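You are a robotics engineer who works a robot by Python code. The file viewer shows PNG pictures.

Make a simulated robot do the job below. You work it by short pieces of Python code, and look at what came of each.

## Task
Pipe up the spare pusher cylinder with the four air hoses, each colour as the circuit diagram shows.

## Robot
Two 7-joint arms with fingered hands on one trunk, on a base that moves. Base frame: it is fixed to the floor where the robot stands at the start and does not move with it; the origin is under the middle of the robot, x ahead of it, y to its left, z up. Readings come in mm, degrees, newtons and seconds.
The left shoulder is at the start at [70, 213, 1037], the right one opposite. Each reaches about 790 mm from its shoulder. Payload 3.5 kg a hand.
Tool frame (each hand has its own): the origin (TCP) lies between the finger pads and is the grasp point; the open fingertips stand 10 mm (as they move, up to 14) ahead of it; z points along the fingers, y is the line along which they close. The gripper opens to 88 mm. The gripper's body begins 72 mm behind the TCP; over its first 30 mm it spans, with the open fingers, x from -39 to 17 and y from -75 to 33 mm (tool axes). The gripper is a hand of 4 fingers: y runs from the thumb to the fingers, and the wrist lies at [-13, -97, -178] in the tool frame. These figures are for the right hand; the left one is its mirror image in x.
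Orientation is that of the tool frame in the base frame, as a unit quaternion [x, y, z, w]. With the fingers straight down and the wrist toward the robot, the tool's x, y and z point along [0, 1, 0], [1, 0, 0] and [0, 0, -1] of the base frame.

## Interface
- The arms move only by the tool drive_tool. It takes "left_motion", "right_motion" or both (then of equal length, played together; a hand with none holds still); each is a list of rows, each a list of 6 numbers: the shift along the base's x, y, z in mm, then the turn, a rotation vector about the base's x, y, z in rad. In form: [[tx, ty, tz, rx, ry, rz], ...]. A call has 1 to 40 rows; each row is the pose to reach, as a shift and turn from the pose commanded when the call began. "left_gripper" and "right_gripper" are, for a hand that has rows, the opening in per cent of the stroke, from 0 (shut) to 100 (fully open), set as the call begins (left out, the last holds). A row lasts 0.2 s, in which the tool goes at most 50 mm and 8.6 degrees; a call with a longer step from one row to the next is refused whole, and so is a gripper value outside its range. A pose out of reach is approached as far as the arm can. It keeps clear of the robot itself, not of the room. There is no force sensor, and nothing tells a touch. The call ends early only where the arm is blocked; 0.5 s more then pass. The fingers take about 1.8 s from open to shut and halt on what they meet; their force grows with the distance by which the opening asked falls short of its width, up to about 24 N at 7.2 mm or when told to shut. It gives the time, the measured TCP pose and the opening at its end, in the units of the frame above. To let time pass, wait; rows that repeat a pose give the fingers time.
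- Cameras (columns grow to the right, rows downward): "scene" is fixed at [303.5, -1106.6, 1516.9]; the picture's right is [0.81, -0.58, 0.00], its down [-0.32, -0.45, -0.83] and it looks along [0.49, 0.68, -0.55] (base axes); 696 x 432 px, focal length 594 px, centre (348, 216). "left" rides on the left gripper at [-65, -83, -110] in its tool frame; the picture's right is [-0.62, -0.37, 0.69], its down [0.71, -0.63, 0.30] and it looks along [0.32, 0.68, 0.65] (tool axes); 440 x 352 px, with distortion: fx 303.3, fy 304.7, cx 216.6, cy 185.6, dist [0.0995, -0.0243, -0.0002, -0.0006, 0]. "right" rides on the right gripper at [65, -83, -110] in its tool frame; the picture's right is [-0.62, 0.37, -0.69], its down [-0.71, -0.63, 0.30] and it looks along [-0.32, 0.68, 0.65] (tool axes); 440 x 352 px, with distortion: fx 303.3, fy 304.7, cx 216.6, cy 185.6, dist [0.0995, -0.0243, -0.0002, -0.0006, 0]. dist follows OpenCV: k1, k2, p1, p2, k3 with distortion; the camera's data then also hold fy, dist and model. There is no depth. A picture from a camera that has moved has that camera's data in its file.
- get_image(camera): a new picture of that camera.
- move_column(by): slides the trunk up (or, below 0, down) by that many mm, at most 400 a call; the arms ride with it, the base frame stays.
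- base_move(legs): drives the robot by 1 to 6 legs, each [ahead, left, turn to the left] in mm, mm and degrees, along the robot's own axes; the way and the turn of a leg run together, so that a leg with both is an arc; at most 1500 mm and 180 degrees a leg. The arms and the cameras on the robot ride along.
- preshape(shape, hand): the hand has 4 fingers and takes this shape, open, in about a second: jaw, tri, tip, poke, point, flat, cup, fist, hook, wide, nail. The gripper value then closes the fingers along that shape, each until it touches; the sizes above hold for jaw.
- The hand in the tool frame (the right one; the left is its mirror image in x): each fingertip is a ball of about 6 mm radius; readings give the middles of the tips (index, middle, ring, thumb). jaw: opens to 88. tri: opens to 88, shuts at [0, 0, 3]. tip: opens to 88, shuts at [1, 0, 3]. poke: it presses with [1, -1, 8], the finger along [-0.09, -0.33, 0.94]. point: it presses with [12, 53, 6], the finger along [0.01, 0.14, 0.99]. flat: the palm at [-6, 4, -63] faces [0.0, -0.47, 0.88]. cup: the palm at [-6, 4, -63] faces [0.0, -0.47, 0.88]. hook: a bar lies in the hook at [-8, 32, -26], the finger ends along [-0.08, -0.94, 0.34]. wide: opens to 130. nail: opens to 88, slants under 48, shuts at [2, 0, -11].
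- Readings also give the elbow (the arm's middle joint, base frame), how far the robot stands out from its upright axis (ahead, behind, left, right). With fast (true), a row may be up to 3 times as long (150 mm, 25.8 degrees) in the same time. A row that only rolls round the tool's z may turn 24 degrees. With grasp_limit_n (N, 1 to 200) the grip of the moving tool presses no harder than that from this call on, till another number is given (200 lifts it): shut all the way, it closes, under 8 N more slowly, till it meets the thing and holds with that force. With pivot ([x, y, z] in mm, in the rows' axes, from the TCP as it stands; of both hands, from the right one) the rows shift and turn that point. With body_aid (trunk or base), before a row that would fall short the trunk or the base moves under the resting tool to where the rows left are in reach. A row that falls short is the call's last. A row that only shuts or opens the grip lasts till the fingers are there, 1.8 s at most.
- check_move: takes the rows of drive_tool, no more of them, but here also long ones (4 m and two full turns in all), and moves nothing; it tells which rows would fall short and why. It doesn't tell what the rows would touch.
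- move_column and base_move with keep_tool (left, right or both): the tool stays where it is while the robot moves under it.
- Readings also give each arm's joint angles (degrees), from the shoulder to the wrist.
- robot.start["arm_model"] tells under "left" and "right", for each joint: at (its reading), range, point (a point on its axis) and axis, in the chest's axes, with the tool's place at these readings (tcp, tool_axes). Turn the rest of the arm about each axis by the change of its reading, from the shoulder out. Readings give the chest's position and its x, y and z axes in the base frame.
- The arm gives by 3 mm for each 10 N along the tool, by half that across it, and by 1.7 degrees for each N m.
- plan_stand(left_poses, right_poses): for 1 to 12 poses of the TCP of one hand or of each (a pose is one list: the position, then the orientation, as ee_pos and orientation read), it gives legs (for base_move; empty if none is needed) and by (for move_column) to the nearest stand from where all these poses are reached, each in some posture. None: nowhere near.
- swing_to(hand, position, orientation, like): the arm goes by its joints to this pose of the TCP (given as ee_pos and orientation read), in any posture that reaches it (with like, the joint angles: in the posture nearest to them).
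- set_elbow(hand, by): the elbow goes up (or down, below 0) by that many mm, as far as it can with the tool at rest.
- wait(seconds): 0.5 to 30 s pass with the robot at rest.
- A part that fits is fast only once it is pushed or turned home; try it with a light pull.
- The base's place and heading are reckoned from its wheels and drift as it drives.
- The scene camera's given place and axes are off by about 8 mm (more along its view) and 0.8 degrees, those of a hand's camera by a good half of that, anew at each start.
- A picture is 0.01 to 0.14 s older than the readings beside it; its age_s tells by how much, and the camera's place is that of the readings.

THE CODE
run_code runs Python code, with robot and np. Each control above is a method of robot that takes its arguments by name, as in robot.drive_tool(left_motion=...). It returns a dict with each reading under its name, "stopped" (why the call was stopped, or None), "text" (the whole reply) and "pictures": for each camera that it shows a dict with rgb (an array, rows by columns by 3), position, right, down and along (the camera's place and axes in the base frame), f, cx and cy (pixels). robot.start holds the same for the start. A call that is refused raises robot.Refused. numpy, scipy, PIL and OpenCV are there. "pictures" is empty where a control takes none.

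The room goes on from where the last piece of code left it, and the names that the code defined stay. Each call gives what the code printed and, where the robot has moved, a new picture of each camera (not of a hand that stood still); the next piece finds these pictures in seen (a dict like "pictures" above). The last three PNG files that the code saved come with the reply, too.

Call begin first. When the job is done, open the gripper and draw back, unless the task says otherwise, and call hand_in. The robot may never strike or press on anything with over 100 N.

Request:
begin()

```text
The code runs in /workdir/runs/start0.
time_s: 0.0
left_ee_pos: [555.5, 85.9, 1030.6]
left_orientation: [0.707, 0.708, 0.001, 0.0]
left_opening: 87.7
left_shape: jaw
left_fingertips: [[-4.9, 48.6, 2.1], [8.5, 50.4, 2.6], [23.0, 50.3, 0.2], [0.0, -50.1, 1.3]]
left_joint angles: [157.0, 3.1, 31.5, 94.2, 32.1, -26.3, -1.0]
left_elbow: [205.9, 213.8, 1299.1]
right_ee_pos: [459.8, -321.0, 980.4]
right_orientation: [0.707, 0.707, -0.001, 0.0]
right_opening: 87.4
right_shape: jaw
right_fingertips: [[5.2, 48.9, 2.1], [-8.6, 49.8, 2.9], [-24.0, 50.1, 0.2], [-0.1, -49.9, 1.4]]
right_joint angles: [159.9, -13.0, -46.0, 120.2, -44.9, -11.8, -9.3]
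right_elbow: [186.8, -166.8, 1303.3]
trunk travel left (down, up): [-600.0, 240.0]
robot x, y, heading: [-1.8, -2.4, 0.2]
stands out: [619.0, 265.0, 278.0, 375.0]
chest position: [3.8, -0.3, 1036.5]
chest axes: [[1.0, 0.0, -0.0027], [0.0, 1.0, 0.0005], [0.0027, -0.0005, 1.0]]
at 0 s; pictures: scene, right, left
```

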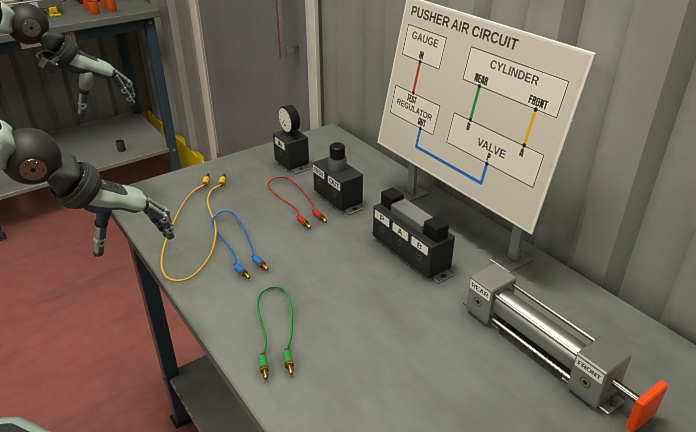

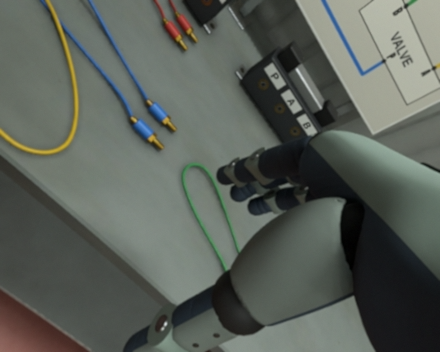

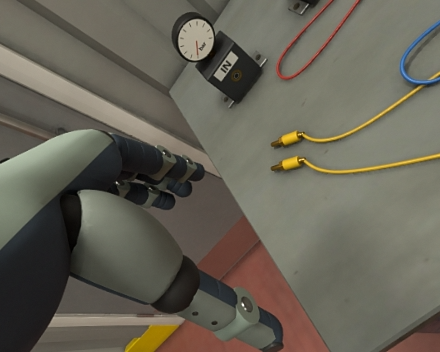

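```python
import numpy as np, cv2
from PIL import Image
S=robot.start
print(S.keys())
for k,p in S['pictures'].items():
    print(k,{a:(b if a!='rgb' else b.shape) for a,b in p.items()})
print(S['arm_model'])
def save(img,name,scale=2,box=None):
    if box is not None:
        img=img[box[1]:box[3],box[0]:box[2]]
    Image.fromarray(cv2.resize(img,None,fx=scale,fy=scale,interpolation=cv2.INTER_CUBIC)).save(name)
save(S['pictures']['scene']['rgb'],'a.png',4,(370,0,610,240))
save(S['pictures']['scene']['rgb'],'b.png',4,(150,90,470,400))
save(S['pictures']['scene']['rgb'],'c.png',4,(440,230,696,432))
```

```text
dict_keys(['stopped', 'text', 'time_s', 'left_ee_pos', 'left_orientation', 'left_opening', 'left_shape', 'left_fingertips', 'left_joint angles', 'left_elbow', 'right_ee_pos', 'right_orientation', 'right_opening', 'right_shape', 'right_fingertips', 'right_joint angles', 'right_elbow', 'trunk travel left (down, up)', 'robot x, y, heading', 'stands out', 'chest position', 'chest axes', 'pictures', 'arm_model'])
scene {'position': array([  303.5, -1106.6,  1516.9]), 'right': array([ 0.8115, -0.5843,  0.    ]), 'down': array([-0.324 , -0.45  , -0.8321]), 'along': array([ 0.4862,  0.6753, -0.5546]), 'f': 593.5, 'cx': 348.0, 'cy': 216.0, 'age_s': 0.085, 'rgb': (432, 696, 3)}
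right {'position': array([ 376.8, -254. , 1088.8]), 'right': array([ 0.3694, -0.6192,  0.693 ]), 'down': array([-0.6299, -0.715 , -0.303 ]), 'along': array([ 0.6831, -0.3246, -0.6542]), 'f': 303.3, 'cx': 216.6, 'cy': 185.6, 'fy': 304.7, 'dist': array([ 0.0995, -0.0243, -0.0002, -0.0006,  0.    ]), 'model': 'radial', 'age_s': 0.064, 'rgb': (352, 440, 3)}
left {'position': array([ 472. ,   18.8, 1139.8]), 'right': array([-0.3692, -0.6197, -0.6927]), 'down': array([-0.6302,  0.7146, -0.3035]), 'along': array([ 0.683 ,  0.3245, -0.6543]), 'f': 303.3, 'cx': 216.6, 'cy': 185.6, 'fy': 304.7, 'dist': array([ 0.0995, -0.0243, -0.0002, -0.0006,  0.    ]), 'model': 'radial', 'age_s': 0.071, 'rgb': (352, 440, 3)}
{'left': {'at': [156.96, 3.13, 31.53, 94.2, 32.12, -26.27, -1.04], 'range': [[-66.0, 170.0], [-23.0, 147.0], [-147.0, 147.0], [2.0, 144.0], [-84.0, 84.0], [-115.0, 115.0], [-172.0, 172.0]], 'point': [[67.2, 145.9, 0.3], [67.2, 213.4, 0.2], [101.5, 218.2, 81.7], [204.8, 214.5, 262.9], [387.4, 98.7, 206.5], [452.1, 99.2, 174.2], [485.4, 99.2, 130.5]], 'axis': [[0.0, -1.0, 0.0005], [-0.9213, 0.0002, 0.3888], [-0.3883, -0.055, -0.9199], [0.4637, 0.851, -0.2466], [0.4455, 0.0166, 0.8951], [0.0145, -0.9998, 0.0114], [-0.6055, 0.0003, 0.7959]], 'slides': [False, False, False, False, False, False, False], 'tcp': [549.8, 86.6, -3.1], 'tool_axes': [[-0.0001, 1.0, -0.0004], [1.0, 0.0001, 0.0046], [0.0046, -0.0004, -1.0]]}, 'right': {'at': [159.86, -13.02, -46.04, 120.23, -44.85, -11.83, -9.32], 'range': [[-66.0, 170.0], [-23.0, 147.0], [-147.0, 147.0], [2.0, 144.0], [-84.0, 84.0], [-115.0, 115.0], [-172.0, 172.0]], 'point': [[67.2, -144.9, 0.4], [67.2, -212.4, 0.4], [96.6, -192.4, 81.5], [185.9, -166.1, 268.2], [302.9, -330.1, 171.5], [357.4, -332.5, 124.1], [390.7, -332.5, 80.3]], 'axis':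 [[0.0, -1.0, 0.0005], [0.9398, -0.0002, -0.3417], [0.3329, 0.2257, 0.9155], [0.623, 0.6762, -0.3933], [-0.644, 0.1581, -0.7485], [-0.1286, -0.9869, -0.0978], [0.606, -0.0002, -0.7954]], 'slides': [False, False, False, False, False, False, False], 'tcp': [455.2, -320.0, -53.3], 'tool_axes': [[-0.0002, 1.0, -0.0004], [1.0, 0.0002, 0.0053], [0.0053, -0.0004, -1.0]]}}
at 0 s; pictures: a.png, b.png, c.png
```

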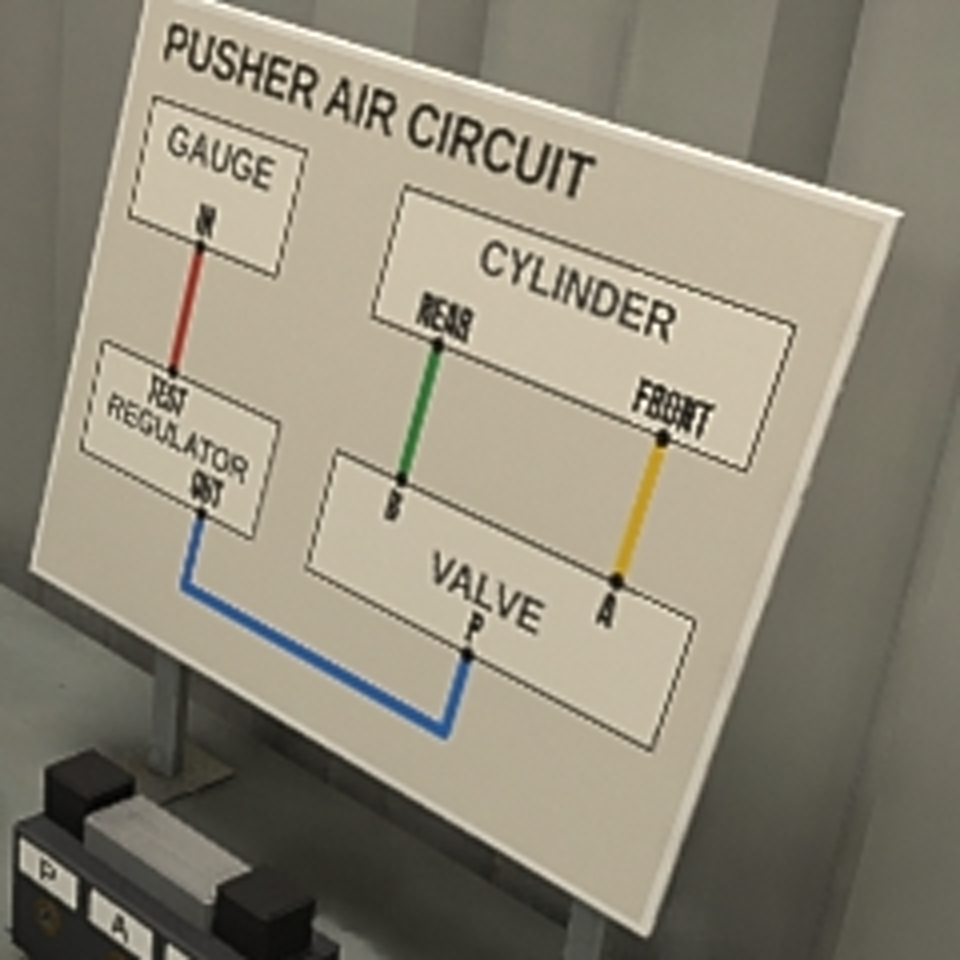

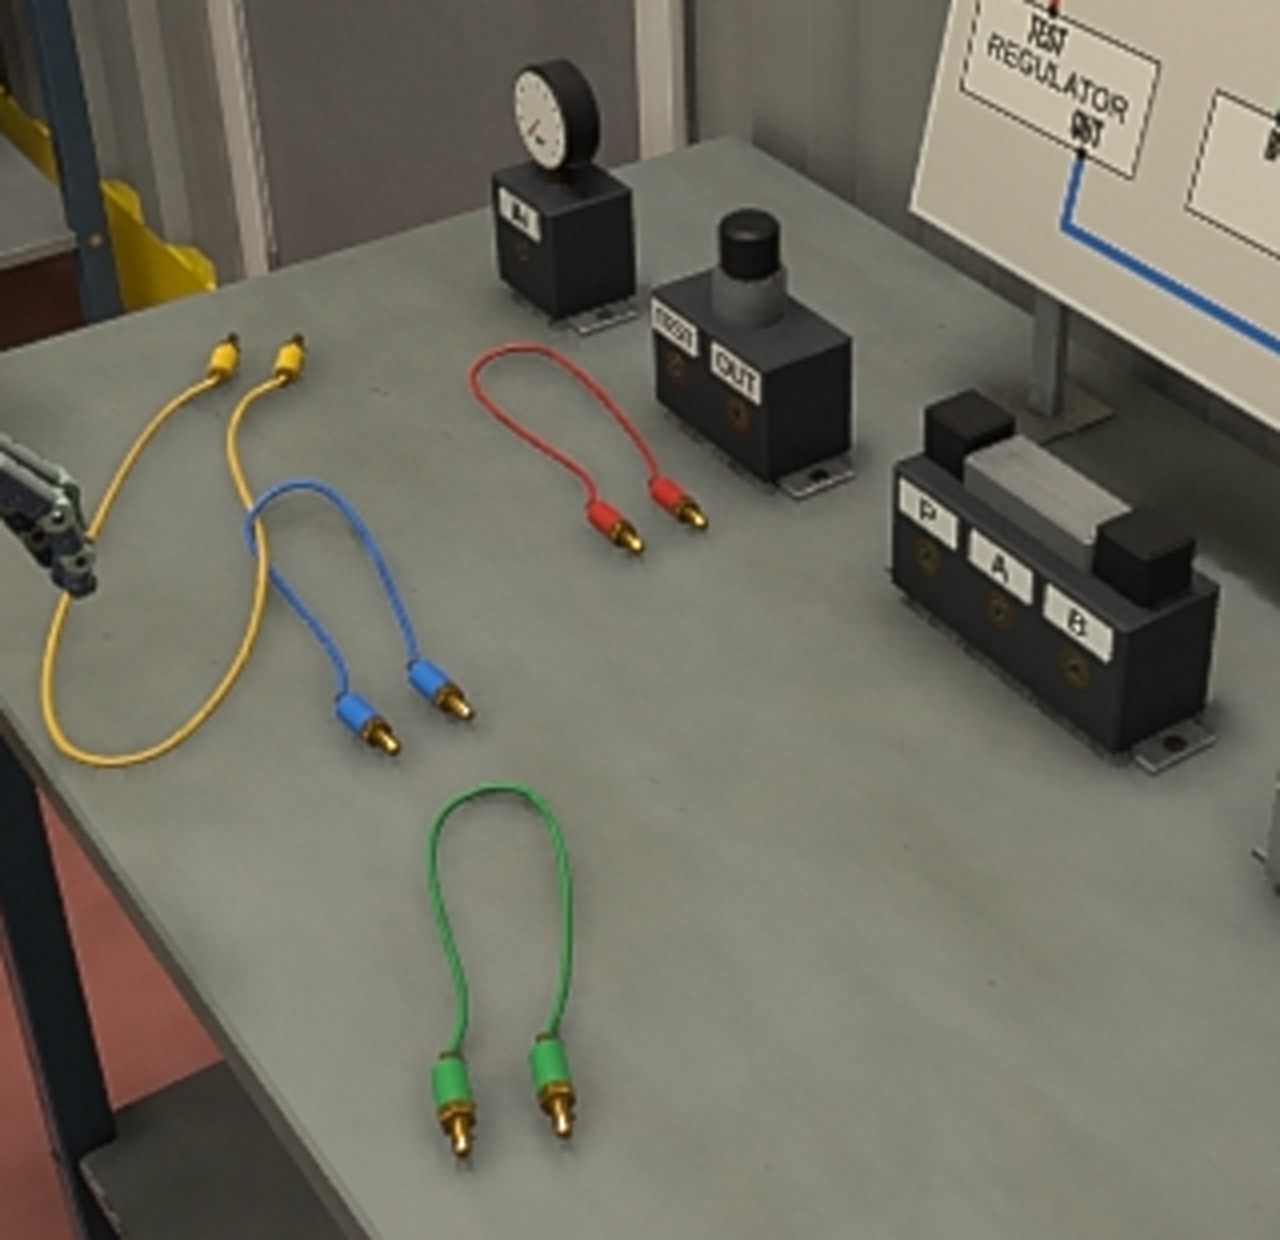

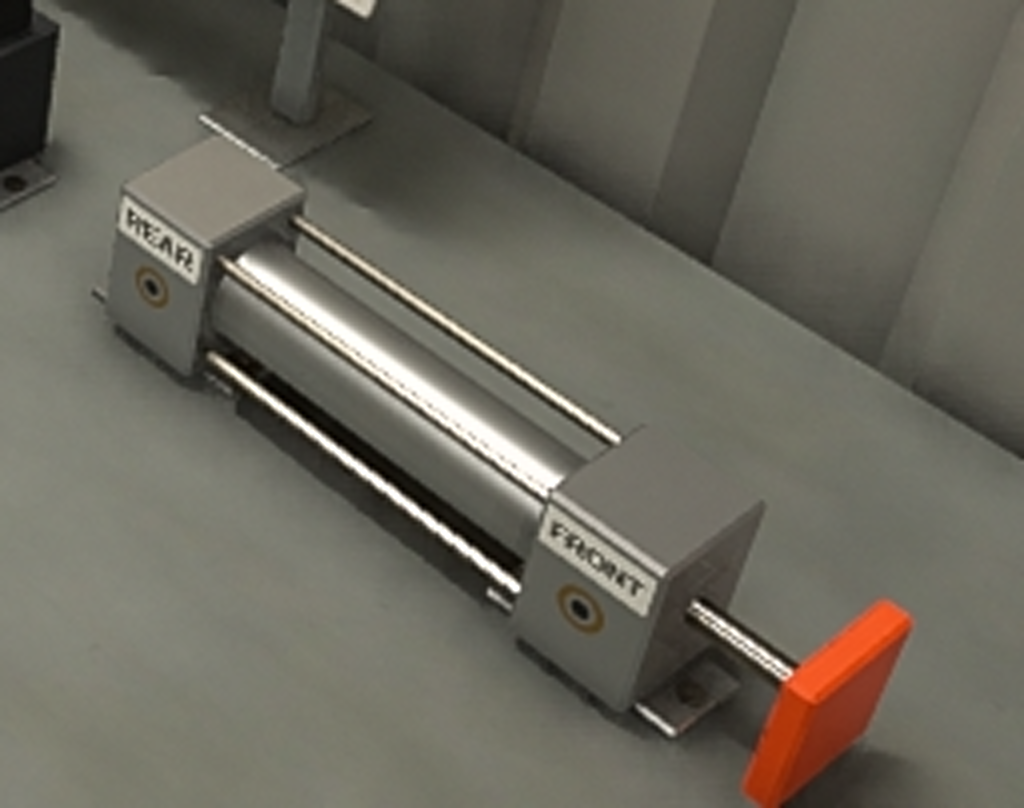

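```python
from scipy.spatial.transform import Rotation as Rot
np.set_printoptions(precision=2,suppress=True,linewidth=160)
def ray(p,u,v):
    if 'dist' in p:
        K=np.array([[p['f'],0,p['cx']],[0,p['fy'],p['cy']],[0,0,1]])
        x,y=cv2.undistortPoints(np.array([[[u,v]]],float),K,np.array(p['dist']))[0,0]
    else:
        x=(u-p['cx'])/p['f'];y=(v-p['cy'])/p['f']
    d=np.array(p['right'])*x+np.array(p['down'])*y+np.array(p['along'])
    return np.array(p['position'],float),d/np.linalg.norm(d)
def proj(p,P):
    P=np.atleast_2d(np.array(P,float))-p['position']
    X=P@p['right'];Y=P@p['down'];Z=P@p['along']
    x=X/Z;y=Y/Z
    if 'dist' in p:
        k1,k2,p1,p2,k3=p['dist'];r2=x*x+y*y
        c=1+k1*r2+k2*r2*r2+k3*r2**3
        xd=x*c+2*p1*x*y+p2*(r2+2*x*x);yd=y*c+p1*(r2+2*y*y)+2*p2*x*y
        return np.stack([p['f']*xd+p['cx'],p['fy']*yd+p['cy']],1)
    return np.stack([p['f']*x+p['cx'],p['f']*y+p['cy']],1)
def tri(obs):
    A=np.zeros((3,3));b=np.zeros(3);rs=[]
    for p,u,v in obs:
        o,d=ray(p,u,v);M=np.eye(3)-np.outer(d,d);A+=M;b+=M@o;rs.append((o,d,M))
    X=np.linalg.solve(A,b)
    return X,[round(float(np.linalg.norm(M@(X-o))),2) for o,d,M in rs]
def onz(p,u,v,z):
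    o,d=ray(p,u,v);return o+d*(z-o[2])/d[2]
def onx(p,u,v,x):
    o,d=ray(p,u,v);return o+d*(x-o[0])/d[0]
P0=S['pictures'];sc,ri,le=P0['scene'],P0['right'],P0['left']
print('blue1',tri([(sc,239,268.5),(ri,143,130)]))
print('blue2',tri([(sc,257,260),(ri,158,113)]))
print('red1',tri([(sc,301,219.5),(ri,173,31)]))
print('yel1',tri([(sc,206,180),(le,292,163)]))
print('yel2',tri([(sc,222.5,180),(le,291,139)]))
print('IN',tri([(sc,280.5,152),(le,236,76)]))
print('P',tri([(sc,381.5,229),(ri,266,93)]))
print('A',tri([(sc,399.5,242),(ri,280,112)]))
print('B',tri([(sc,418.5,257),(ri,294,131)]))
save(ri['rgb'],'a.png',3);save(le['rgb'],'b.png',3)
```

```text
blue1 (array([ 647.38, -270.03,  804.4 ]), [5.8, 5.8])
blue2 (array([ 687.77, -267.41,  804.39]), [5.95, 5.95])
red1 (array([ 834.03, -196.25,  802.91]), [5.07, 5.07])
yel1 (array([735.93,  67.74, 812.2 ]), [2.82, 2.82])
yel2 (array([768.  ,  46.94, 810.68]), [3.18, 3.18])
IN (array([921.91,  35.31, 842.54]), [2.84, 2.84])
P (array([ 912.9 , -370.18,  839.1 ]), [9.63, 9.63])
A (array([ 919.41, -418.19,  835.55]), [7.65, 7.65])
B (array([ 923.69, -469.31,  832.4 ]), [5.11, 5.11])
at 0 s; pictures: a.png, b.png
```

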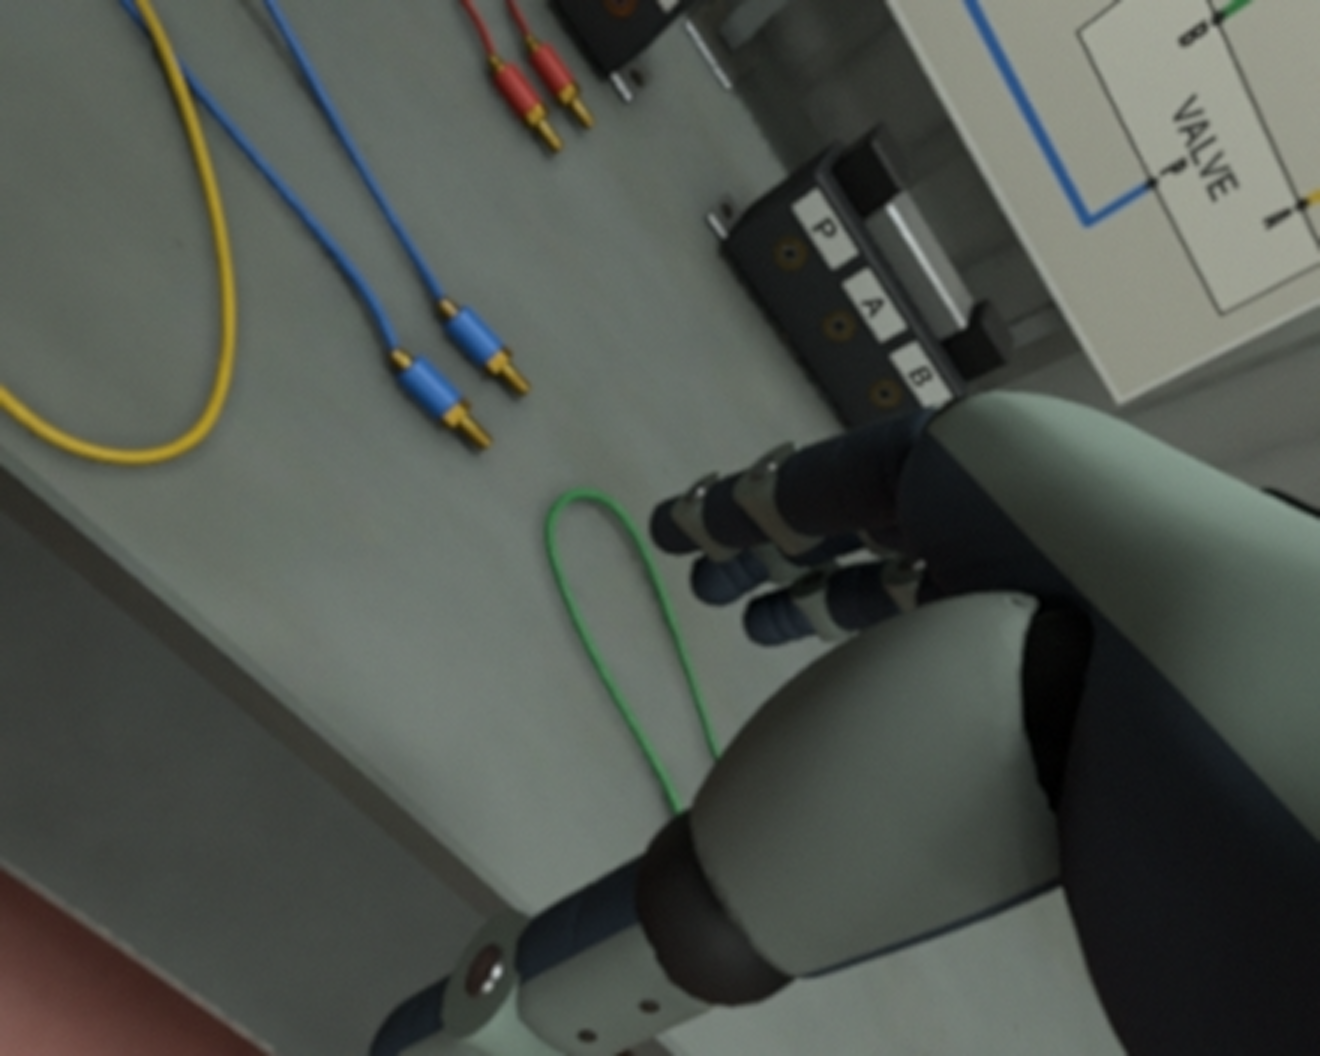

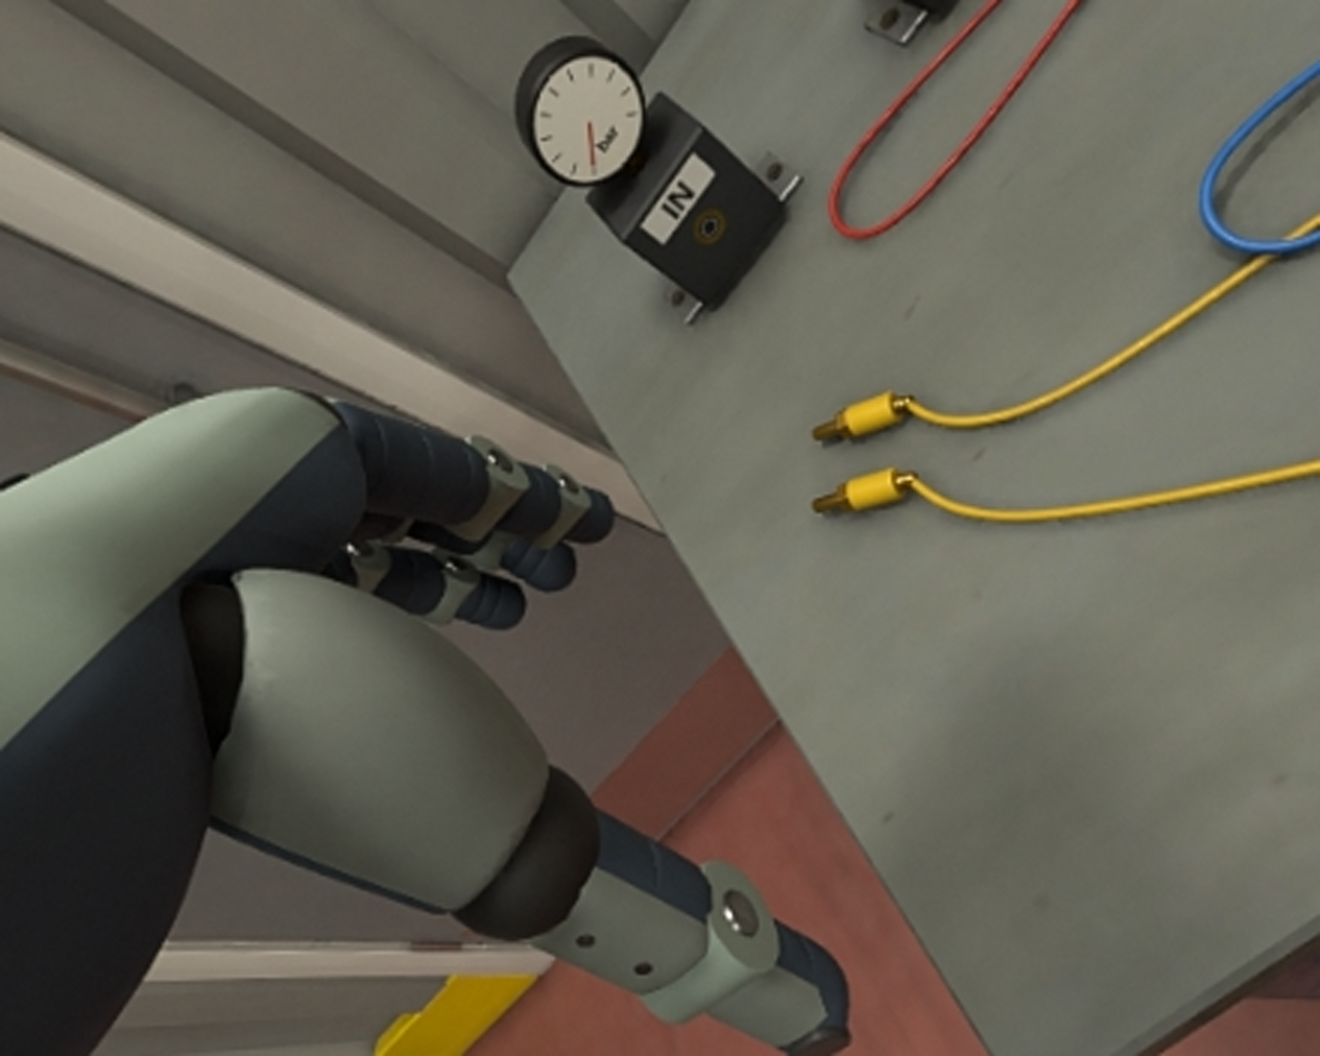

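```python
for n,(u,v) in dict(edge1=(113,212),edge2=(150,268),edge3=(255,425),backL=(333,124),back2=(696,345),gaugeFR=(289,169.5),gaugeBR=(309,164),regFR=(342,210),regBR=(363,201),regFL=(314,189),valFL=(373,235),valFR=(429,279),valBR=(452,266),rearFL=(467,310),rearFR=(487,324),frontFL=(569,388),frontFR=(597,408)).items():
    print(n,onz(sc,u,v,797))
for n,(u,v) in dict(g1b=(262.5,353),g1t=(265.3,378),g2b=(287,349),g2t=(291,373),b1b=(235,264),b1t=(249,277.5),b2b=(253,255),b2t=(268,269),r1b=(298,215),r1t=(310,227),r2b=(314,210),r2t=(326,221),y1b=(204,185),y1t=(209,174),y2b=(221,185),y2t=(225,174)).items():
    print(n,onz(sc,u,v,805))
for n,(u,v) in dict(IN=(280.5,152),TEST=(319,182),OUT=(334,193),P=(381.5,229),A=(399.5,242),B=(418.5,257),REAR=(478,302),FRONT=(585,382)).items():
    print(n,onz(sc,u,v,837))
r=robot.preshape(shape='tri',hand='right');print(r['text'])
r=robot.drive_tool(right_motion=[[0,0,0,0,0,0]],right_gripper=20);print(r['text'])
```

```text
edge1 [522.57  86.29 797.  ]
edge2 [ 518.13 -153.47  797.  ]
edge3 [ 511.53 -589.88  797.  ]
backL [1176.14  178.59  797.  ]
back2 [1176.24 -876.68  797.  ]
gaugeFR [937.36  24.05 797.  ]
gaugeBR [992.86  18.95 797.  ]
regFR [ 937.84 -202.74  797.  ]
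regBR [ 998.21 -200.05  797.  ]
regFL [936.62 -90.66 797.  ]
valFL [ 935.18 -318.53  797.  ]
valFR [ 933.41 -493.23  797.  ]
valBR [ 996.21 -490.07  797.  ]
rearFL [ 930.27 -595.96  797.  ]
rearFR [ 932.93 -641.06  797.  ]
frontFL [ 931.78 -810.49  797.  ]
frontFR [ 934.31 -857.91  797.  ]
g1b [ 584.29 -481.54  805.  ]
g1t [ 562.76 -529.33  805.  ]
g2b [ 620.69 -497.06  805.  ]
g2t [ 599.9  -543.88  805.  ]
b1b [ 653.2  -247.88  805.  ]
b1t [ 655.95 -299.93  805.  ]
b2b [ 694.94 -242.83  805.  ]
b2t [ 697.29 -298.52  805.  ]
r1b [ 841.91 -173.25  805.  ]
r1t [ 838.32 -226.91  805.  ]
r2b [ 880.89 -176.86  805.  ]
r2t [ 878.22 -227.94  805.  ]
y1b [730.01  64.13 805.  ]
y1t [761.72 105.46 805.  ]
y2b [762.38  40.82 805.  ]
y2t [793.14  82.84 805.  ]
IN [930.71  49.23 837.  ]
TEST [ 927.31 -128.02  837.  ]
OUT [ 927.77 -186.98  837.  ]
P [ 926.52 -355.92  837.  ]
A [ 927.46 -410.79  837.  ]
B [ 925.78 -468.11  837.  ]
REAR [ 924.82 -621.12  837.  ]
FRONT [ 924.93 -833.62  837.  ]
time_s: 0.9
left_ee_pos: [555.9, 86.0, 1030.9]
left_orientation: [0.707, 0.708, 0.001, -0.001]
left_opening: 87.7
left_shape: jaw
left_fingertips: [[-4.9, 48.6, 2.1], [8.5, 50.4, 2.6], [23.0, 50.3, 0.2], [0.0, -50.1, 1.3]]
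left_joint angles: [156.9, 3.1, 31.5, 94.0, 32.1, -26.5, -1.1]
left_elbow: [207.0, 214.2, 1296.6]
right_ee_pos: [460.0, -320.8, 980.6]
right_orientation: [0.707, 0.707, -0.001, -0.001]
right_opening: 86.2
right_shape: tri
right_fingertips: [[7.2, 49.2, 1.2], [-7.0, 49.8, 2.6], [-20.9, -5.7, -43.9], [-0.1, -49.9, 1.4]]
right_joint angles: [159.8, -13.0, -46.0, 120.1, -44.9, -12.0, -9.2]
right_elbow: [189.6, -167.1, 1304.5]
trunk travel left (down, up): [-600.0, 240.0]
robot x, y, heading: [-1.8, -2.4, 0.2]
stands out: [620.0, 265.0, 278.0, 375.0]
chest position: [3.8, -0.3, 1036.5]
chest axes: [[1.0, 0.0, -0.0027], [0.0, 1.0, 0.0005], [0.0027, -0.0005, 1.0]]
time_s: 3.4
left_ee_pos: [555.9, 86.0, 1031.0]
left_orientation: [0.707, 0.708, 0.001, -0.001]
left_opening: 87.7
left_shape: jaw
left_fingertips: [[-4.9, 48.6, 2.1], [8.5, 50.4, 2.6], [23.0, 50.3, 0.2], [0.0, -50.1, 1.3]]
left_joint angles: [156.9, 3.1, 31.5, 94.0, 32.1, -26.5, -1.1]
left_elbow: [207.0, 214.2, 1296.6]
right_ee_pos: [460.7, -321.0, 981.2]
right_orientation: [0.707, 0.707, -0.001, -0.001]
right_opening: 17.8
right_shape: tri
right_fingertips: [[6.5, 15.3, 4.4], [-6.9, 14.5, 2.5], [-21.3, -6.2, -47.3], [-0.9, -14.2, 1.7]]
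right_joint angles: [160.0, -13.0, -46.1, 120.3, -44.9, -12.0, -9.4]
right_elbow: [190.8, -167.1, 1306.4]
right joints allow a turn about the tool's z of: [10.0, -100.0]
trunk travel left (down, up): [-600.0, 240.0]
robot x, y, heading: [-1.8, -2.4, 0.2]
stands out: [620.0, 265.0, 278.0, 375.0]
chest position: [3.8, -0.3, 1036.5]
chest axes: [[1.0, 0.0, -0.0027], [0.0, 1.0, 0.0005], [0.0027, -0.0005, 1.0]]
at 3 s; pictures: scene, right
```

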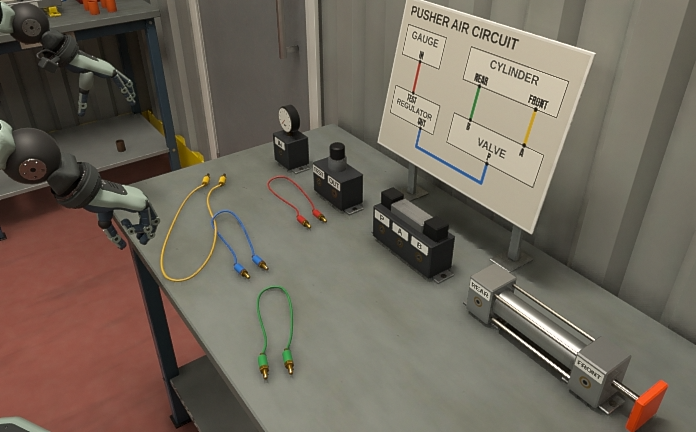

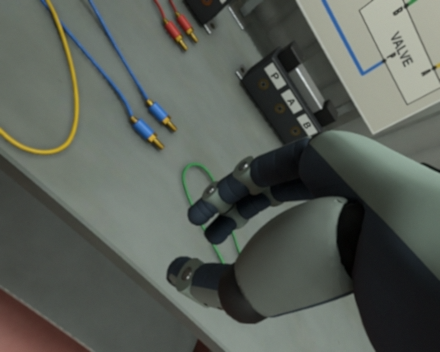

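```python
ST={'r':r}
def Rm(q): return Rot.from_quat(q).as_matrix()
R0=np.array([[0,1,0],[1,0,0],[0,0,-1]],float).T
def Rz(a): return Rot.from_euler('z',a,degrees=True).as_matrix()
def Ry(a): return Rot.from_euler('y',a,degrees=True).as_matrix()
def Rx(a): return Rot.from_euler('x',a,degrees=True).as_matrix()
def Q(R): return [float(x) for x in Rot.from_matrix(R).as_quat()]
def pose(h,r=None):
    r=r or ST['r'];return np.array(r[h+'_ee_pos'],float),Rm(r[h+'_orientation'])
def row(h,p,R):
    p0,Rr=pose(h);return [float(x) for x in list(np.array(p)-p0)+list(Rot.from_matrix(R@Rr.T).as_rotvec())]
for tilt in (0,15,30):
  for x in (620,660,700):
    R=Rz(90)@R0@Ry(tilt)
    c=robot.check_move(right_motion=[row('right',[x,-200,840],R)])
    print(tilt,x,R[:,2],c['text'][:400])
print(onz(sc,25,418,300),onz(sc,50,430,300),onz(sc,170,382,200),onz(sc,180,425,0))
T=np.array([[-35,0,3],[-20,0,3],[0,0,3],[20,0,3],[35,0,3]],float)
p,R=pose('right');print(proj(seen['right'],p+T@R.T))
```

```text
0 620 [ 0.  0. -1.] every row is in reach
right fingertips at the last pose, as now bent (base frame): [[612.0, -184.0, 836.0], [626.0, -185.0, 837.0], [640.0, -206.0, 887.0], [619.0, -214.0, 838.0]]
0 660 [ 0.  0. -1.] right hand would fall short: row 1 (row 1: the arm would meet the robot's body; short by 18.0 mm and 6.0 degrees; no clear posture reaches the last pose from here; it does with the base 100.0 mm ahead and 0.0 to the left; it does with the tool turned by [0.0, -30.0, 0.0] degrees about the base axes; with body_aid the robot looks for a place from which the rows are in reach)
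right fingertips at the
0 700 [ 0.  0. -1.] right hand would fall short: row 1 (row 1: the arm is stretched; short by 44.0 mm and 13.0 degrees; no clear posture reaches the last pose from here; it does with the base 100.0 mm ahead and 0.0 to the left; with body_aid the robot looks for a place from which the rows are in reach)
right fingertips at the last pose, as now bent (base frame): [[692.0, -184.0, 836.0], [706.0, -185.0, 837.0], [720.0
15 620 [-0.26  0.   -0.97] right hand would fall short: row 1 (row 1: the arm would meet the robot's body; short by 31.0 mm and 11.0 degrees; no clear posture reaches the last pose from here; it does with the base 100.0 mm ahead and 0.0 to the left; it does with the tool turned by [0.0, -30.0, 0.0] degrees about the base axes; with body_aid the robot looks for a place from which the rows are in reach)
right fingertips at th
15 660 [-0.26  0.   -0.97] right hand would fall short: row 1 (row 1: the arm would meet the robot's body; short by 55.0 mm and 19.0 degrees; no clear posture reaches the last pose from here; it does with the base 200.0 mm ahead and 0.0 to the left; with body_aid the robot looks for a place from which the rows are in reach)
right fingertips at the last pose, as now bent (base frame): [[651.0, -184.0, 838.0], [665.0, -185.0,
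15 700 [-0.26  0.   -0.97] right hand would fall short: row 1 (row 1: the arm would meet the robot's body; short by 79.0 mm and 24.0 degrees; no clear posture reaches the last pose from here; it does with the base 200.0 mm ahead and 0.0 to the left; with body_aid the robot looks for a place from which the rows are in reach)
right fingertips at the last pose, as now bent (base frame): [[691.0, -184.0, 838.0], [705.0, -185.0,
30 620 [-0.5   0.   -0.87] right hand would fall short: row 1 (row 1: the arm would meet the robot's body; short by 54.0 mm and 21.0 degrees; no clear posture reaches the last pose from here; it does with the base 200.0 mm ahead and 0.0 to the left; with body_aid the robot looks for a place from which the rows are in reach)
right fingertips at the last pose, as now bent (base frame): [[611.0, -184.0, 840.0], [623.0, -185.0,
30 660 [-0.5   0.   -0.87] right hand would fall short: row 1 (row 1: the arm is stretched; short by 77.0 mm and 26.0 degrees; no clear posture reaches the last pose from here; it does with the base 200.0 mm ahead and 0.0 to the left; with body_aid the robot looks for a place from which the rows are in reach)
right fingertips at the last pose, as now bent (base frame): [[651.0, -184.0, 840.0], [663.0, -185.0, 834.0], [700.0
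30 700 [-0.5   0.   -0.87] right hand would fall short: row 1 (row 1: the arm would meet the robot's body; short by 103.0 mm and 32.0 degrees; no clear posture reaches the last pose from here; it does with the base 200.0 mm ahead and 0.0 to the left; with body_aid the robot looks for a place from which the rows are in reach)
right fingertips at the last pose, as now bent (base frame): [[691.0, -184.0, 840.0], [703.0, -185.0
[208.05 113.68 300.  ] [249.27  41.65 300.  ] [558.06 105.5  200.  ] [558.33 114.31   0.  ]
[[248.31 285.59]
 [231.32 267.68]
 [207.19 242.38]
 [181.04 215.16]
 [159.78 193.17]]
at 3 s; pictures: scene
```

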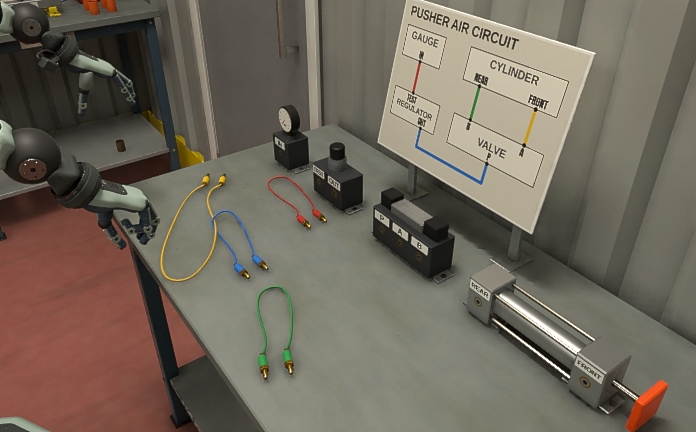

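```python
from scipy.spatial.transform import Slerp
def upd(r):
    ST['r']=r
    if r.get('stopped'): print('STOPPED:',r['stopped'])
    return r
def rows_to(h,wps,step=35,astep=7,start=None):
    p0,Rr=start if start is not None else pose(h)
    out=[];pp,RR=p0,Rr
    for p,R in wps:
        p=np.array(p,float)
        ang=np.degrees(Rot.from_matrix(R@RR.T).magnitude())
        n=max(1,int(np.ceil(max(np.linalg.norm(p-pp)/step,ang/astep))))
        rv=Rot.from_matrix(R@RR.T).as_rotvec()
        for i in range(1,n+1):
            t=i/n;Ri=Rot.from_rotvec(rv*t).as_matrix()@RR
            out.append([float(x) for x in list(pp+(p-pp)*t-p0)+list(Rot.from_matrix(Ri@Rr.T).as_rotvec())])
        pp,RR=p,R
    return out
def chk(h,wps,**k):
    rows=rows_to(h,wps,step=120,astep=20)
    return robot.check_move(**{h+'_motion':rows[:40]})['text']
def go(h,p,R=None,step=35,astep=7,grip=None,via=(),check=True,quiet=False,**kw):
    if R is None: R=pose(h)[1]
    rows=rows_to(h,list(via)+[(p,R)],step,astep)
    assert len(rows)<=40,len(rows)
    if check:
        c=robot.check_move(**{h+'_motion':rows})['text']
        if not c.startswith('every row is in reach'):
            print('NOT MOVED:',c[:600]);raise RuntimeError('reach')
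    a={h+'_motion':rows}
    if grip is not None:a[h+'_gripper']=grip
    r=upd(robot.drive_tool(**a,**kw))
    p1,R1=pose(h)
    if not quiet: print(h,'at',p1,'err',p1-np.array(p),'ang',round(np.degrees(Rot.from_matrix(R1@R.T).magnitude()),2),'open',r[h+'_opening'])
    return r
IM=[]
def snap(c):
    r=robot.get_image(camera=c);p=r['pictures'][c];p['cam']=c
    if 'left_ee_pos' in r: ST['r']=r
    if c!='scene': p['tp'],p['tR']=pose(c)
    p['base']=ST['r'].get('robot x, y, heading');p['id']=len(IM);IM.append(p);return p
r=robot.get_image(camera='scene');print(r.keys())
p,R=pose('right')
Rn=Ry(45)@Rz(45)@R0
go('right',[400,-300,1000],Rn)
print(ST['r']['text'])
```

```text
dict_keys(['stopped', 'text', 'taken', 'pictures'])
right at [ 398.1 -300.8 1000.4] err [-1.9 -0.8  0.4] ang 0.19 open 17.9
time_s: 5.8
left_ee_pos: [555.3, 85.7, 1030.6]
left_orientation: [0.707, 0.708, 0.001, -0.001]
left_opening: 87.7
left_shape: jaw
left_fingertips: [[-4.9, 48.6, 2.1], [8.5, 50.4, 2.6], [23.0, 50.3, 0.2], [0.0, -50.1, 1.3]]
left_joint angles: [157.0, 3.2, 31.5, 94.3, 32.1, -26.3, -1.0]
left_elbow: [205.5, 216.1, 1298.8]
right_ee_pos: [398.1, -300.8, 1000.4]
right_orientation: [0.354, 0.854, -0.145, -0.353]
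right_opening: 17.9
right_shape: tri
right_fingertips: [[6.5, 15.3, 4.4], [-6.9, 14.5, 2.5], [-21.3, -6.2, -47.3], [0.2, -15.6, 2.3]]
right_joint angles: [148.8, 23.9, -17.4, 80.7, -65.3, -83.6, 3.9]
right_elbow: [232.1, -339.8, 1249.8]
right joints allow a turn about the tool's z of: [60.0, -40.0]
trunk travel left (down, up): [-600.0, 240.0]
robot x, y, heading: [-1.8, -2.4, 0.2]
stands out: [619.0, 265.0, 277.0, 485.0]
chest position: [4.0, -0.6, 1036.5]
chest axes: [[1.0, 0.0, -0.0029], [0.0, 1.0, 0.0007], [0.0029, -0.0007, 1.0]]
at 6 s; pictures: scene, right
```

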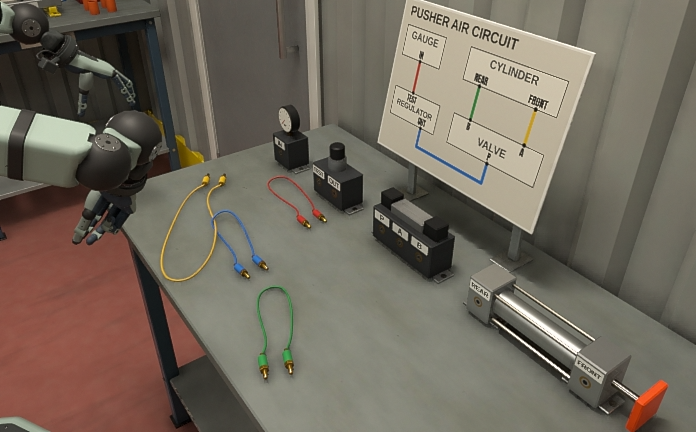

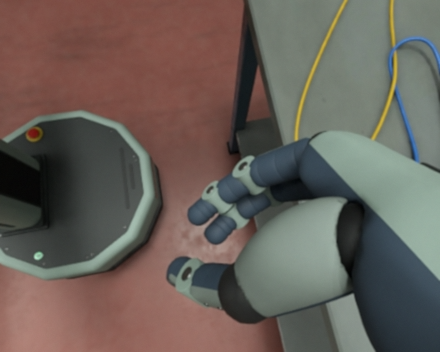

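```python
p=seen['right']
for z in (200,250,300):
    print(z,[onz(p,u,v,z) for u,v in [(158,190),(140,140),(85,112),(125,250),(50,278)]])
print('leg foot',onz(p,234,152,0),'shelf',onz(p,238,135,200),onz(p,283,345,797),onz(p,248,0,797),onz(p,278,140,797))
print(tri([(p,238,133),(sc,170,382)]))
AM=S['arm_model']
def fk(h,q):
    m=AM[h];T=np.eye(4);pts=[]
    for i in range(7):
        a=np.array(m['axis'][i]);a=a/np.linalg.norm(a);c=np.array(m['point'][i])
        pts.append((T@np.r_[c,1])[:3])
        Ri=Rot.from_rotvec(a*np.radians(q[i]-m['at'][i])).as_matrix()
        Ti=np.eye(4);Ti[:3,:3]=Ri;Ti[:3,3]=c-Ri@c;T=T@Ti
    return (T@np.r_[m['tcp'],1])[:3],T[:3,:3]@np.array(m['tool_axes']).T,np.array(pts)
r=ST['r'];a,b,c=fk('right',r['right_joint angles']);print(a+r['chest position'],b,pose('right'))
from scipy.optimize import least_squares
def ik(h,p,R,base=(0,0,0),cz=1036.5,q0=None,marg=4):
    Rb=Rz(base[2]);pl=Rb.T@(np.array(p)-[base[0],base[1],cz])-[4,0,0];Rl=Rb.T@R
    rg=np.array(AM[h]['range']);lo,hi=rg[:,0]+marg,rg[:,1]-marg
    q0=np.clip(np.array(q0 if q0 is not None else AM[h]['at']),lo+.1,hi-.1)
    def f(q):
        a,b,_=fk(h,q);return np.r_[a-pl,Rot.from_matrix(b@Rl.T).as_rotvec()*200,(q-q0)*0.003]
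    s=least_squares(f,q0,bounds=(lo,hi),max_nfev=60)
    return s.x,np.linalg.norm(s.fun[:6]),fk(h,s.x)[2]@Rb.T+[base[0],base[1],cz]
for hd in (0,25):
 for tilt in (0,12,25):
  for y in (-100,-250):
    R=Rz(90)@R0@Ry(-tilt)
    q,e,pts=ik('right',[910,y,838],R,(225,0,hd));print(hd,tilt,y,q.round(),round(e,1),pts[3].round())
```

```text
200 [array([254.49, -41.48, 200.  ]), array([218.56, 140.44, 200.  ]), array([ 49.89, 272.91, 200.  ]), array([ 132.69, -209.51,  200.  ]), array([ -85.52, -246.91,  200.  ])]
250 [array([262.16, -55.64, 250.  ]), array([228.11, 116.73, 250.  ]), array([ 68.29, 242.25, 250.  ]), array([ 146.74, -214.86,  250.  ]), array([ -60.02, -250.3 ,  250.  ])]
300 [array([269.83, -69.81, 300.  ]), array([237.66,  93.01, 300.  ]), array([ 86.69, 211.59, 300.  ]), array([ 160.8 , -220.21,  300.  ]), array([ -34.51, -253.69,  300.  ])]
leg foot [546.61 116.22   0.  ] shelf [546.39  99.37 200.  ] [ 453.76 -398.56  797.  ] [507.69  36.31 797.  ] [ 503.03 -173.95  797.  ]
(array([553.29, 107.29, 197.9 ]), [5.11, 5.11])
[ 396.54 -300.3  1002.97] [[-0.5   0.51 -0.7 ]
 [ 0.71  0.71  0.  ]
 [ 0.5  -0.5  -0.71]] (array([ 398.1, -300.8, 1000.4]), array([[-0.5 ,  0.5 , -0.71],
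       [ 0.71,  0.71,  0.  ],
       [ 0.5 , -0.5 , -0.71]]))
0 0 -100 [ 92.   2.  37.  11.  -0. -77. -91.] 24.7 [ 588. -205. 1027.]
0 0 -250 [  93.   15.   35.   11.   -0.  -83. -102.] 34.6 [ 582. -275. 1028.]
0 12 -100 [ 94.   4.  33.  17. -11. -69. -87.] 0.0 [ 589. -219. 1035.]
0 12 -250 [  92.   16.   38.   11.   -0.  -79. -109.] 9.1 [ 581. -278. 1026.]
0 25 -100 [103.   1. -12.  34. -58. -27. -53.] 0.0 [ 585. -225. 1079.]
0 25 -250 [100.  23.  17.  32. -41. -54. -83.] 0.0 [ 567. -322. 1059.]
25 0 -100 [112.  37.   1.  46. -49. -59. -56.] 0.0 [ 658. -230. 1100.]
25 0 -250 [108.  54.  17.  34. -25. -81. -85.] 0.0 [ 638. -299. 1068.]
25 12 -100 [118.  25. -32.  59. -68. -27. -54.] 0.0 [ 654. -186. 1138.]
25 12 -250 [120.  52. -12.  47. -54. -57. -73.] 0.0 [ 627. -307. 1102.]
25 25 -100 [122.  17. -41.  77. -66.  -7. -71.] 0.0 [ 643. -153. 1166.]
25 25 -250 [124.  42. -40.  60. -70. -26. -77.] 0.0 [ 632. -277. 1134.]
at 6 s; pictures: none, as the robot has not moved
```

```python
go('right',[430,-300,1040],Rz(20)@R0)
go('left',[480,150,1060],R0)
r=upd(robot.base_move(legs=[[0,-70,0],[235,0,0],[0,0,22]]));print(r['text'])
```

```text
right at [ 430.6 -299.2 1041.4] err [0.6 0.8 1.4] ang 0.12 open 17.9
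left at [ 476.8  150.6 1059.5] err [-3.2  0.6 -0.5] ang 0.14 open 87.7
time_s: 13.5
left_ee_pos: [618.3, 249.2, 1060.6]
left_orientation: [0.556, 0.831, -0.001, 0.0]
left_opening: 87.7
left_shape: jaw
left_fingertips: [[-4.9, 48.6, 2.1], [8.5, 50.4, 2.6], [23.0, 50.3, 0.2], [0.0, -50.1, 1.3]]
left_joint angles: [169.7, 20.3, 36.4, 111.7, 43.6, -25.1, -7.4]
left_elbow: [255.1, 258.2, 1309.0]
right_ee_pos: [748.8, -183.4, 1040.2]
right_orientation: [0.403, 0.915, 0.0, 0.0]
right_opening: 17.9
right_shape: tri
right_fingertips: [[7.4, 14.3, 4.1], [-6.9, 14.5, 2.5], [-21.3, -6.2, -47.3], [0.2, -15.6, 2.3]]
right_joint angles: [165.6, -11.5, -52.2, 115.1, -61.7, -26.1, -19.9]
right_elbow: [450.1, -175.2, 1317.5]
trunk travel left (down, up): [-600.0, 240.0]
robot x, y, heading: [237.1, -74.9, 22.5]
stands out: [541.0, 265.0, 369.0, 400.0]
chest position: [237.7, -71.1, 1037.0]
chest axes: [[0.9239, 0.3826, -0.0021], [-0.3826, 0.9239, 0.0005], [0.0021, 0.0004, 1.0]]
at 14 s; pictures: scene, right, left
```

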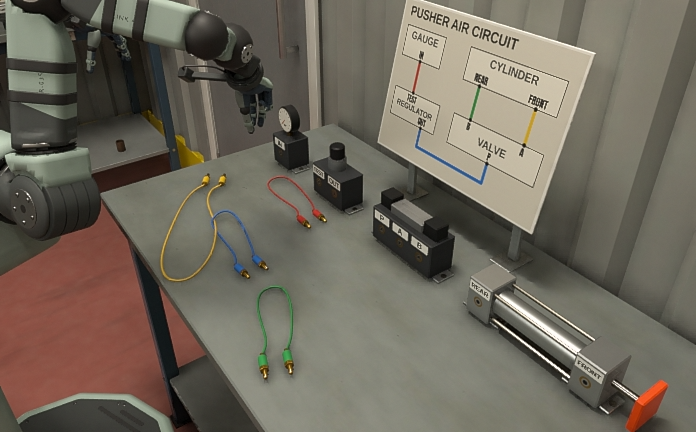

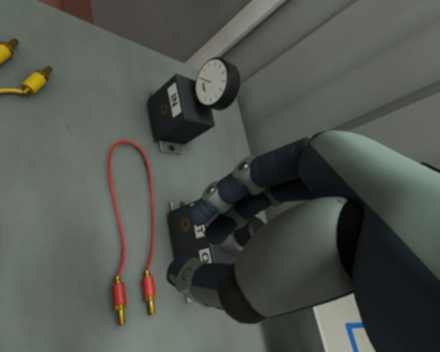

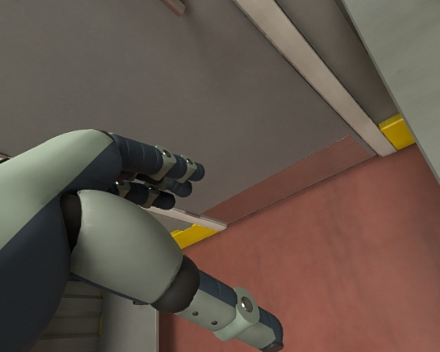

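```python
def snap(c):
    r=robot.get_image(camera=c);p=r['pictures'][c];p['cam']=c
    if c!='scene': p['tp'],p['tR']=pose(c)
    p['base']=ST['r'].get('robot x, y, heading');p['id']=len(IM);p['r']={k:v for k,v in ST['r'].items() if k not in('pictures','text')};IM.append(p);return p
CAM={}
for h in('left','right'):
    p=seen[h];tp,tR=pose(h)
    CAM[h]=(tR.T@(p['position']-tp),tR.T@np.array([p['right'],p['down'],p['along']]).T)
    print(h,CAM[h])
def lookpose(h,target,R,uv,dist):
    c,Rc=CAM[h];d=np.array([(uv[0]-216.6)/303.3,(uv[1]-185.6)/304.7,1]);d/=np.linalg.norm(d)
    return np.array(target,float)-R@(c+Rc@d*dist)
def basep():
    b=ST['r']['robot x, y, heading'];return (b[0],b[1],b[2])
def mont(ims,name,cols=3,scale=1):
    ims=[cv2.resize(i,None,fx=scale,fy=scale,interpolation=cv2.INTER_CUBIC) if scale!=1 else i for i in ims]
    H=max(i.shape[0] for i in ims);W=max(i.shape[1] for i in ims);rows=(len(ims)+cols-1)//cols
    o=np.zeros((rows*H,cols*W,3),np.uint8)
    for k,i in enumerate(ims): o[k//cols*H:k//cols*H+i.shape[0],k%cols*W:k%cols*W+i.shape[1]]=i
    Image.fromarray(o).save(name)
cands=[]
for tgt in ([928,-157,837],[928,-410,837],[928,49,837]):
  for (yaw,pit,rol,uv,dist) in [(0,-10,0,(210,90),240),(40,-15,0,(130,130),230),(75,-20,0,(100,200),220),(20,-30,0,(130,120),240)]:
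    R=Ry(pit)@Rx(rol)@Rz(yaw)@R0
    p=lookpose('right',tgt,R,uv,dist);q,e,_=ik('right',p,R,basep())
    print(tgt,yaw,pit,p,round(e,1),q.round())
```

```text
left (array([ -66.08,  -83.88, -109.19]), array([[-0.62,  0.72,  0.32],
       [-0.37, -0.63,  0.68],
       [ 0.69,  0.3 ,  0.65]]))
right (array([  66.94,  -83.24, -109.7 ]), array([[-0.62, -0.71, -0.33],
       [ 0.37, -0.63,  0.68],
       [-0.69,  0.3 ,  0.66]]))
[928, -157, 837] 0 -10 [ 809.65 -203.79  838.65] 0.0 [136. -17. -37. 129. -25.  30.  17.]
[928, -157, 837] 40 -15 [ 900.79 -248.62  896.12] 0.0 [138.  12. -45.  99. -52.   5. -37.]
[928, -157, 837] 75 -20 [ 933.15 -188.48  926.5 ] 0.0 [132.  16. -40.  73. -64. -14. -50.]
[928, -157, 837] 20 -30 [ 850.85 -247.7   871.44] 0.0 [139.  13. -41. 126. -51.  44. -47.]
[928, -410, 837] 0 -10 [ 809.65 -456.79  838.65] 0.0 [146.  31. -63. 110. -45.  14. -31.]
[928, -410, 837] 40 -15 [ 900.79 -501.62  896.12] 0.0 [145.  56. -48.  56. -56. -31. -46.]
[928, -410, 837] 75 -20 [ 933.15 -441.48  926.5 ] 0.0 [133.  62.  -5.  39. -37. -67. -81.]
[928, -410, 837] 20 -30 [ 850.85 -500.7   871.44] 0.0 [153.  50. -67.  91. -63.   9. -58.]
[928, 49, 837] 0 -10 [809.65   2.21 838.65] 0.0 [141. -19.  11. 110.  25.   8.  41.]
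[928, 49, 837] 40 -15 [900.79 -42.62 896.12] 0.0 [135. -16. -30.  97. -36.  11.  -7.]
[928, 49, 837] 75 -20 [933.15  17.52 926.5 ] 0.0 [126.  -7. -30.  66. -52.  -8. -27.]
[928, 49, 837] 20 -30 [850.85 -41.7  871.44] 0.0 [140. -19.  -2. 120.  15.  41.  22.]
at 14 s; pictures: none, as the robot has not moved
```

```python
def safe_look(h,tgt,R,uv,dist,xmax=850,zmin=880):
    while True:
        p=lookpose(h,tgt,R,uv,dist)
        if p[0]<=xmax and p[2]>=zmin: return p,dist
        dist+=5
        if dist>600: return None,None
views=[]
plan=[]
for tgt,lst in (([928,-40,837],[(10,-5,0,(140,140)),(45,-25,0,(150,110))]),([928,-157,837],[(60,-25,0,(130,150)),(20,-10,0,(150,130)),(-10,0,0,(170,130))]),([928,-410,837],[(0,0,0,(160,130)),(35,-20,0,(140,130)),(65,-30,0,(130,150))])):
  for (yaw,pit,rol,uv) in lst:
    R=Ry(pit)@Rx(rol)@Rz(yaw)@R0
    p,d=safe_look('right',tgt,R,uv,220)
    q,e,_=ik('right',p,R,basep());print(yaw,pit,p,d,round(e,1),q.round());plan.append((p,R))
for p,R in plan:
    go('right',p,R);robot.wait(seconds=0.5);upd(robot.wait(seconds=0.5));im=snap('right');views.append(im)
    tp,tR=pose('right');print('   cam in tool',tR.T@(im['position']-tp),Rot.from_matrix(CAM['right'][1].T@tR.T@np.array([im['right'],im['down'],im['along']]).T).as_rotvec(degrees=True))
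mont([v['rgb'] for v in views[:4]],'a.png',2,1.5);mont([v['rgb'] for v in views[4:]],'b.png',2,1.5)
```

```text
10 -5 [ 847.64 -105.67  912.71] 255 0.0 [147. -19. -26. 112. -21.   2.  18.]
45 -25 [ 849.77 -173.53  902.  ] 290 0.0 [143.   0. -41. 120. -53.  23. -50.]
60 -25 [ 846.89 -285.63  962.74] 330 0.0 [153.  17. -55. 106. -63.  -8. -66.]
20 -10 [ 847.42 -237.95  898.76] 255 0.0 [144.  -0. -45. 117. -42.  13. -19.]
-10 0 [ 842.7  -187.82  882.02] 225 0.0 [141. -19. -36. 114. -21.  -0.  31.]
0 0 [ 849.32 -459.36  889.7 ] 230 0.0 [146.  25. -60.  94. -38.  -9. -15.]
35 -20 [ 848.55 -514.82  907.96] 275 0.0 [157.  49. -68.  75. -62. -17. -52.]
65 -30 [ 849.35 -537.24  958.25] 325 0.0 [166.  66. -56.  44. -73. -49. -62.]
right at [ 845.5 -105.8  913. ] err [-2.14 -0.13  0.29] ang 0.42 open 17.9
   cam in tool [  66.42  -84.14 -107.65] [ 0.16  0.26 -0.09]
right at [ 850.  -172.5  900.2] err [ 0.23  1.03 -1.8 ] ang 0.34 open 17.9
   cam in tool [  66.66  -81.85 -110.55] [ 0.04  0.24 -0.09]
right at [ 848.9 -287.1  962.6] err [ 2.01 -1.47 -0.14] ang 0.26 open 17.9
   cam in tool [  67.18  -82.58 -109.76] [ 0.18 -0.01 -0.17]
right at [ 845.7 -236.5  898.3] err [-1.72  1.45 -0.46] ang 0.42 open 17.9
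   cam in tool [  67.64  -82.63 -109.09] [ 0.12  0.07 -0.08]
right at [ 841.9 -186.5  881.7] err [-0.8   1.32 -0.32] ang 0.26 open 17.9
   cam in tool [  66.22  -81.9  -110.59] [ 0.09  0.15 -0.05]
right at [ 851.4 -461.   892. ] err [ 2.08 -1.64  2.3 ] ang 0.55 open 17.9
   cam in tool [  66.16  -82.83 -109.56] [0.24 0.01 0.03]
right at [ 849.3 -511.6  907.4] err [ 0.75  3.22 -0.56] ang 0.59 open 17.9
   cam in tool [  67.1   -84.37 -110.23] [ 0.06  0.31 -0.02]
right at [ 846.7 -539.   958.3] err [-2.65 -1.76  0.05] ang 0.36 open 17.9
   cam in tool [  66.71  -81.43 -109.74] [ 0.22  0.37 -0.04]
at 37 s; pictures: scene, right, a.png, b.png
```

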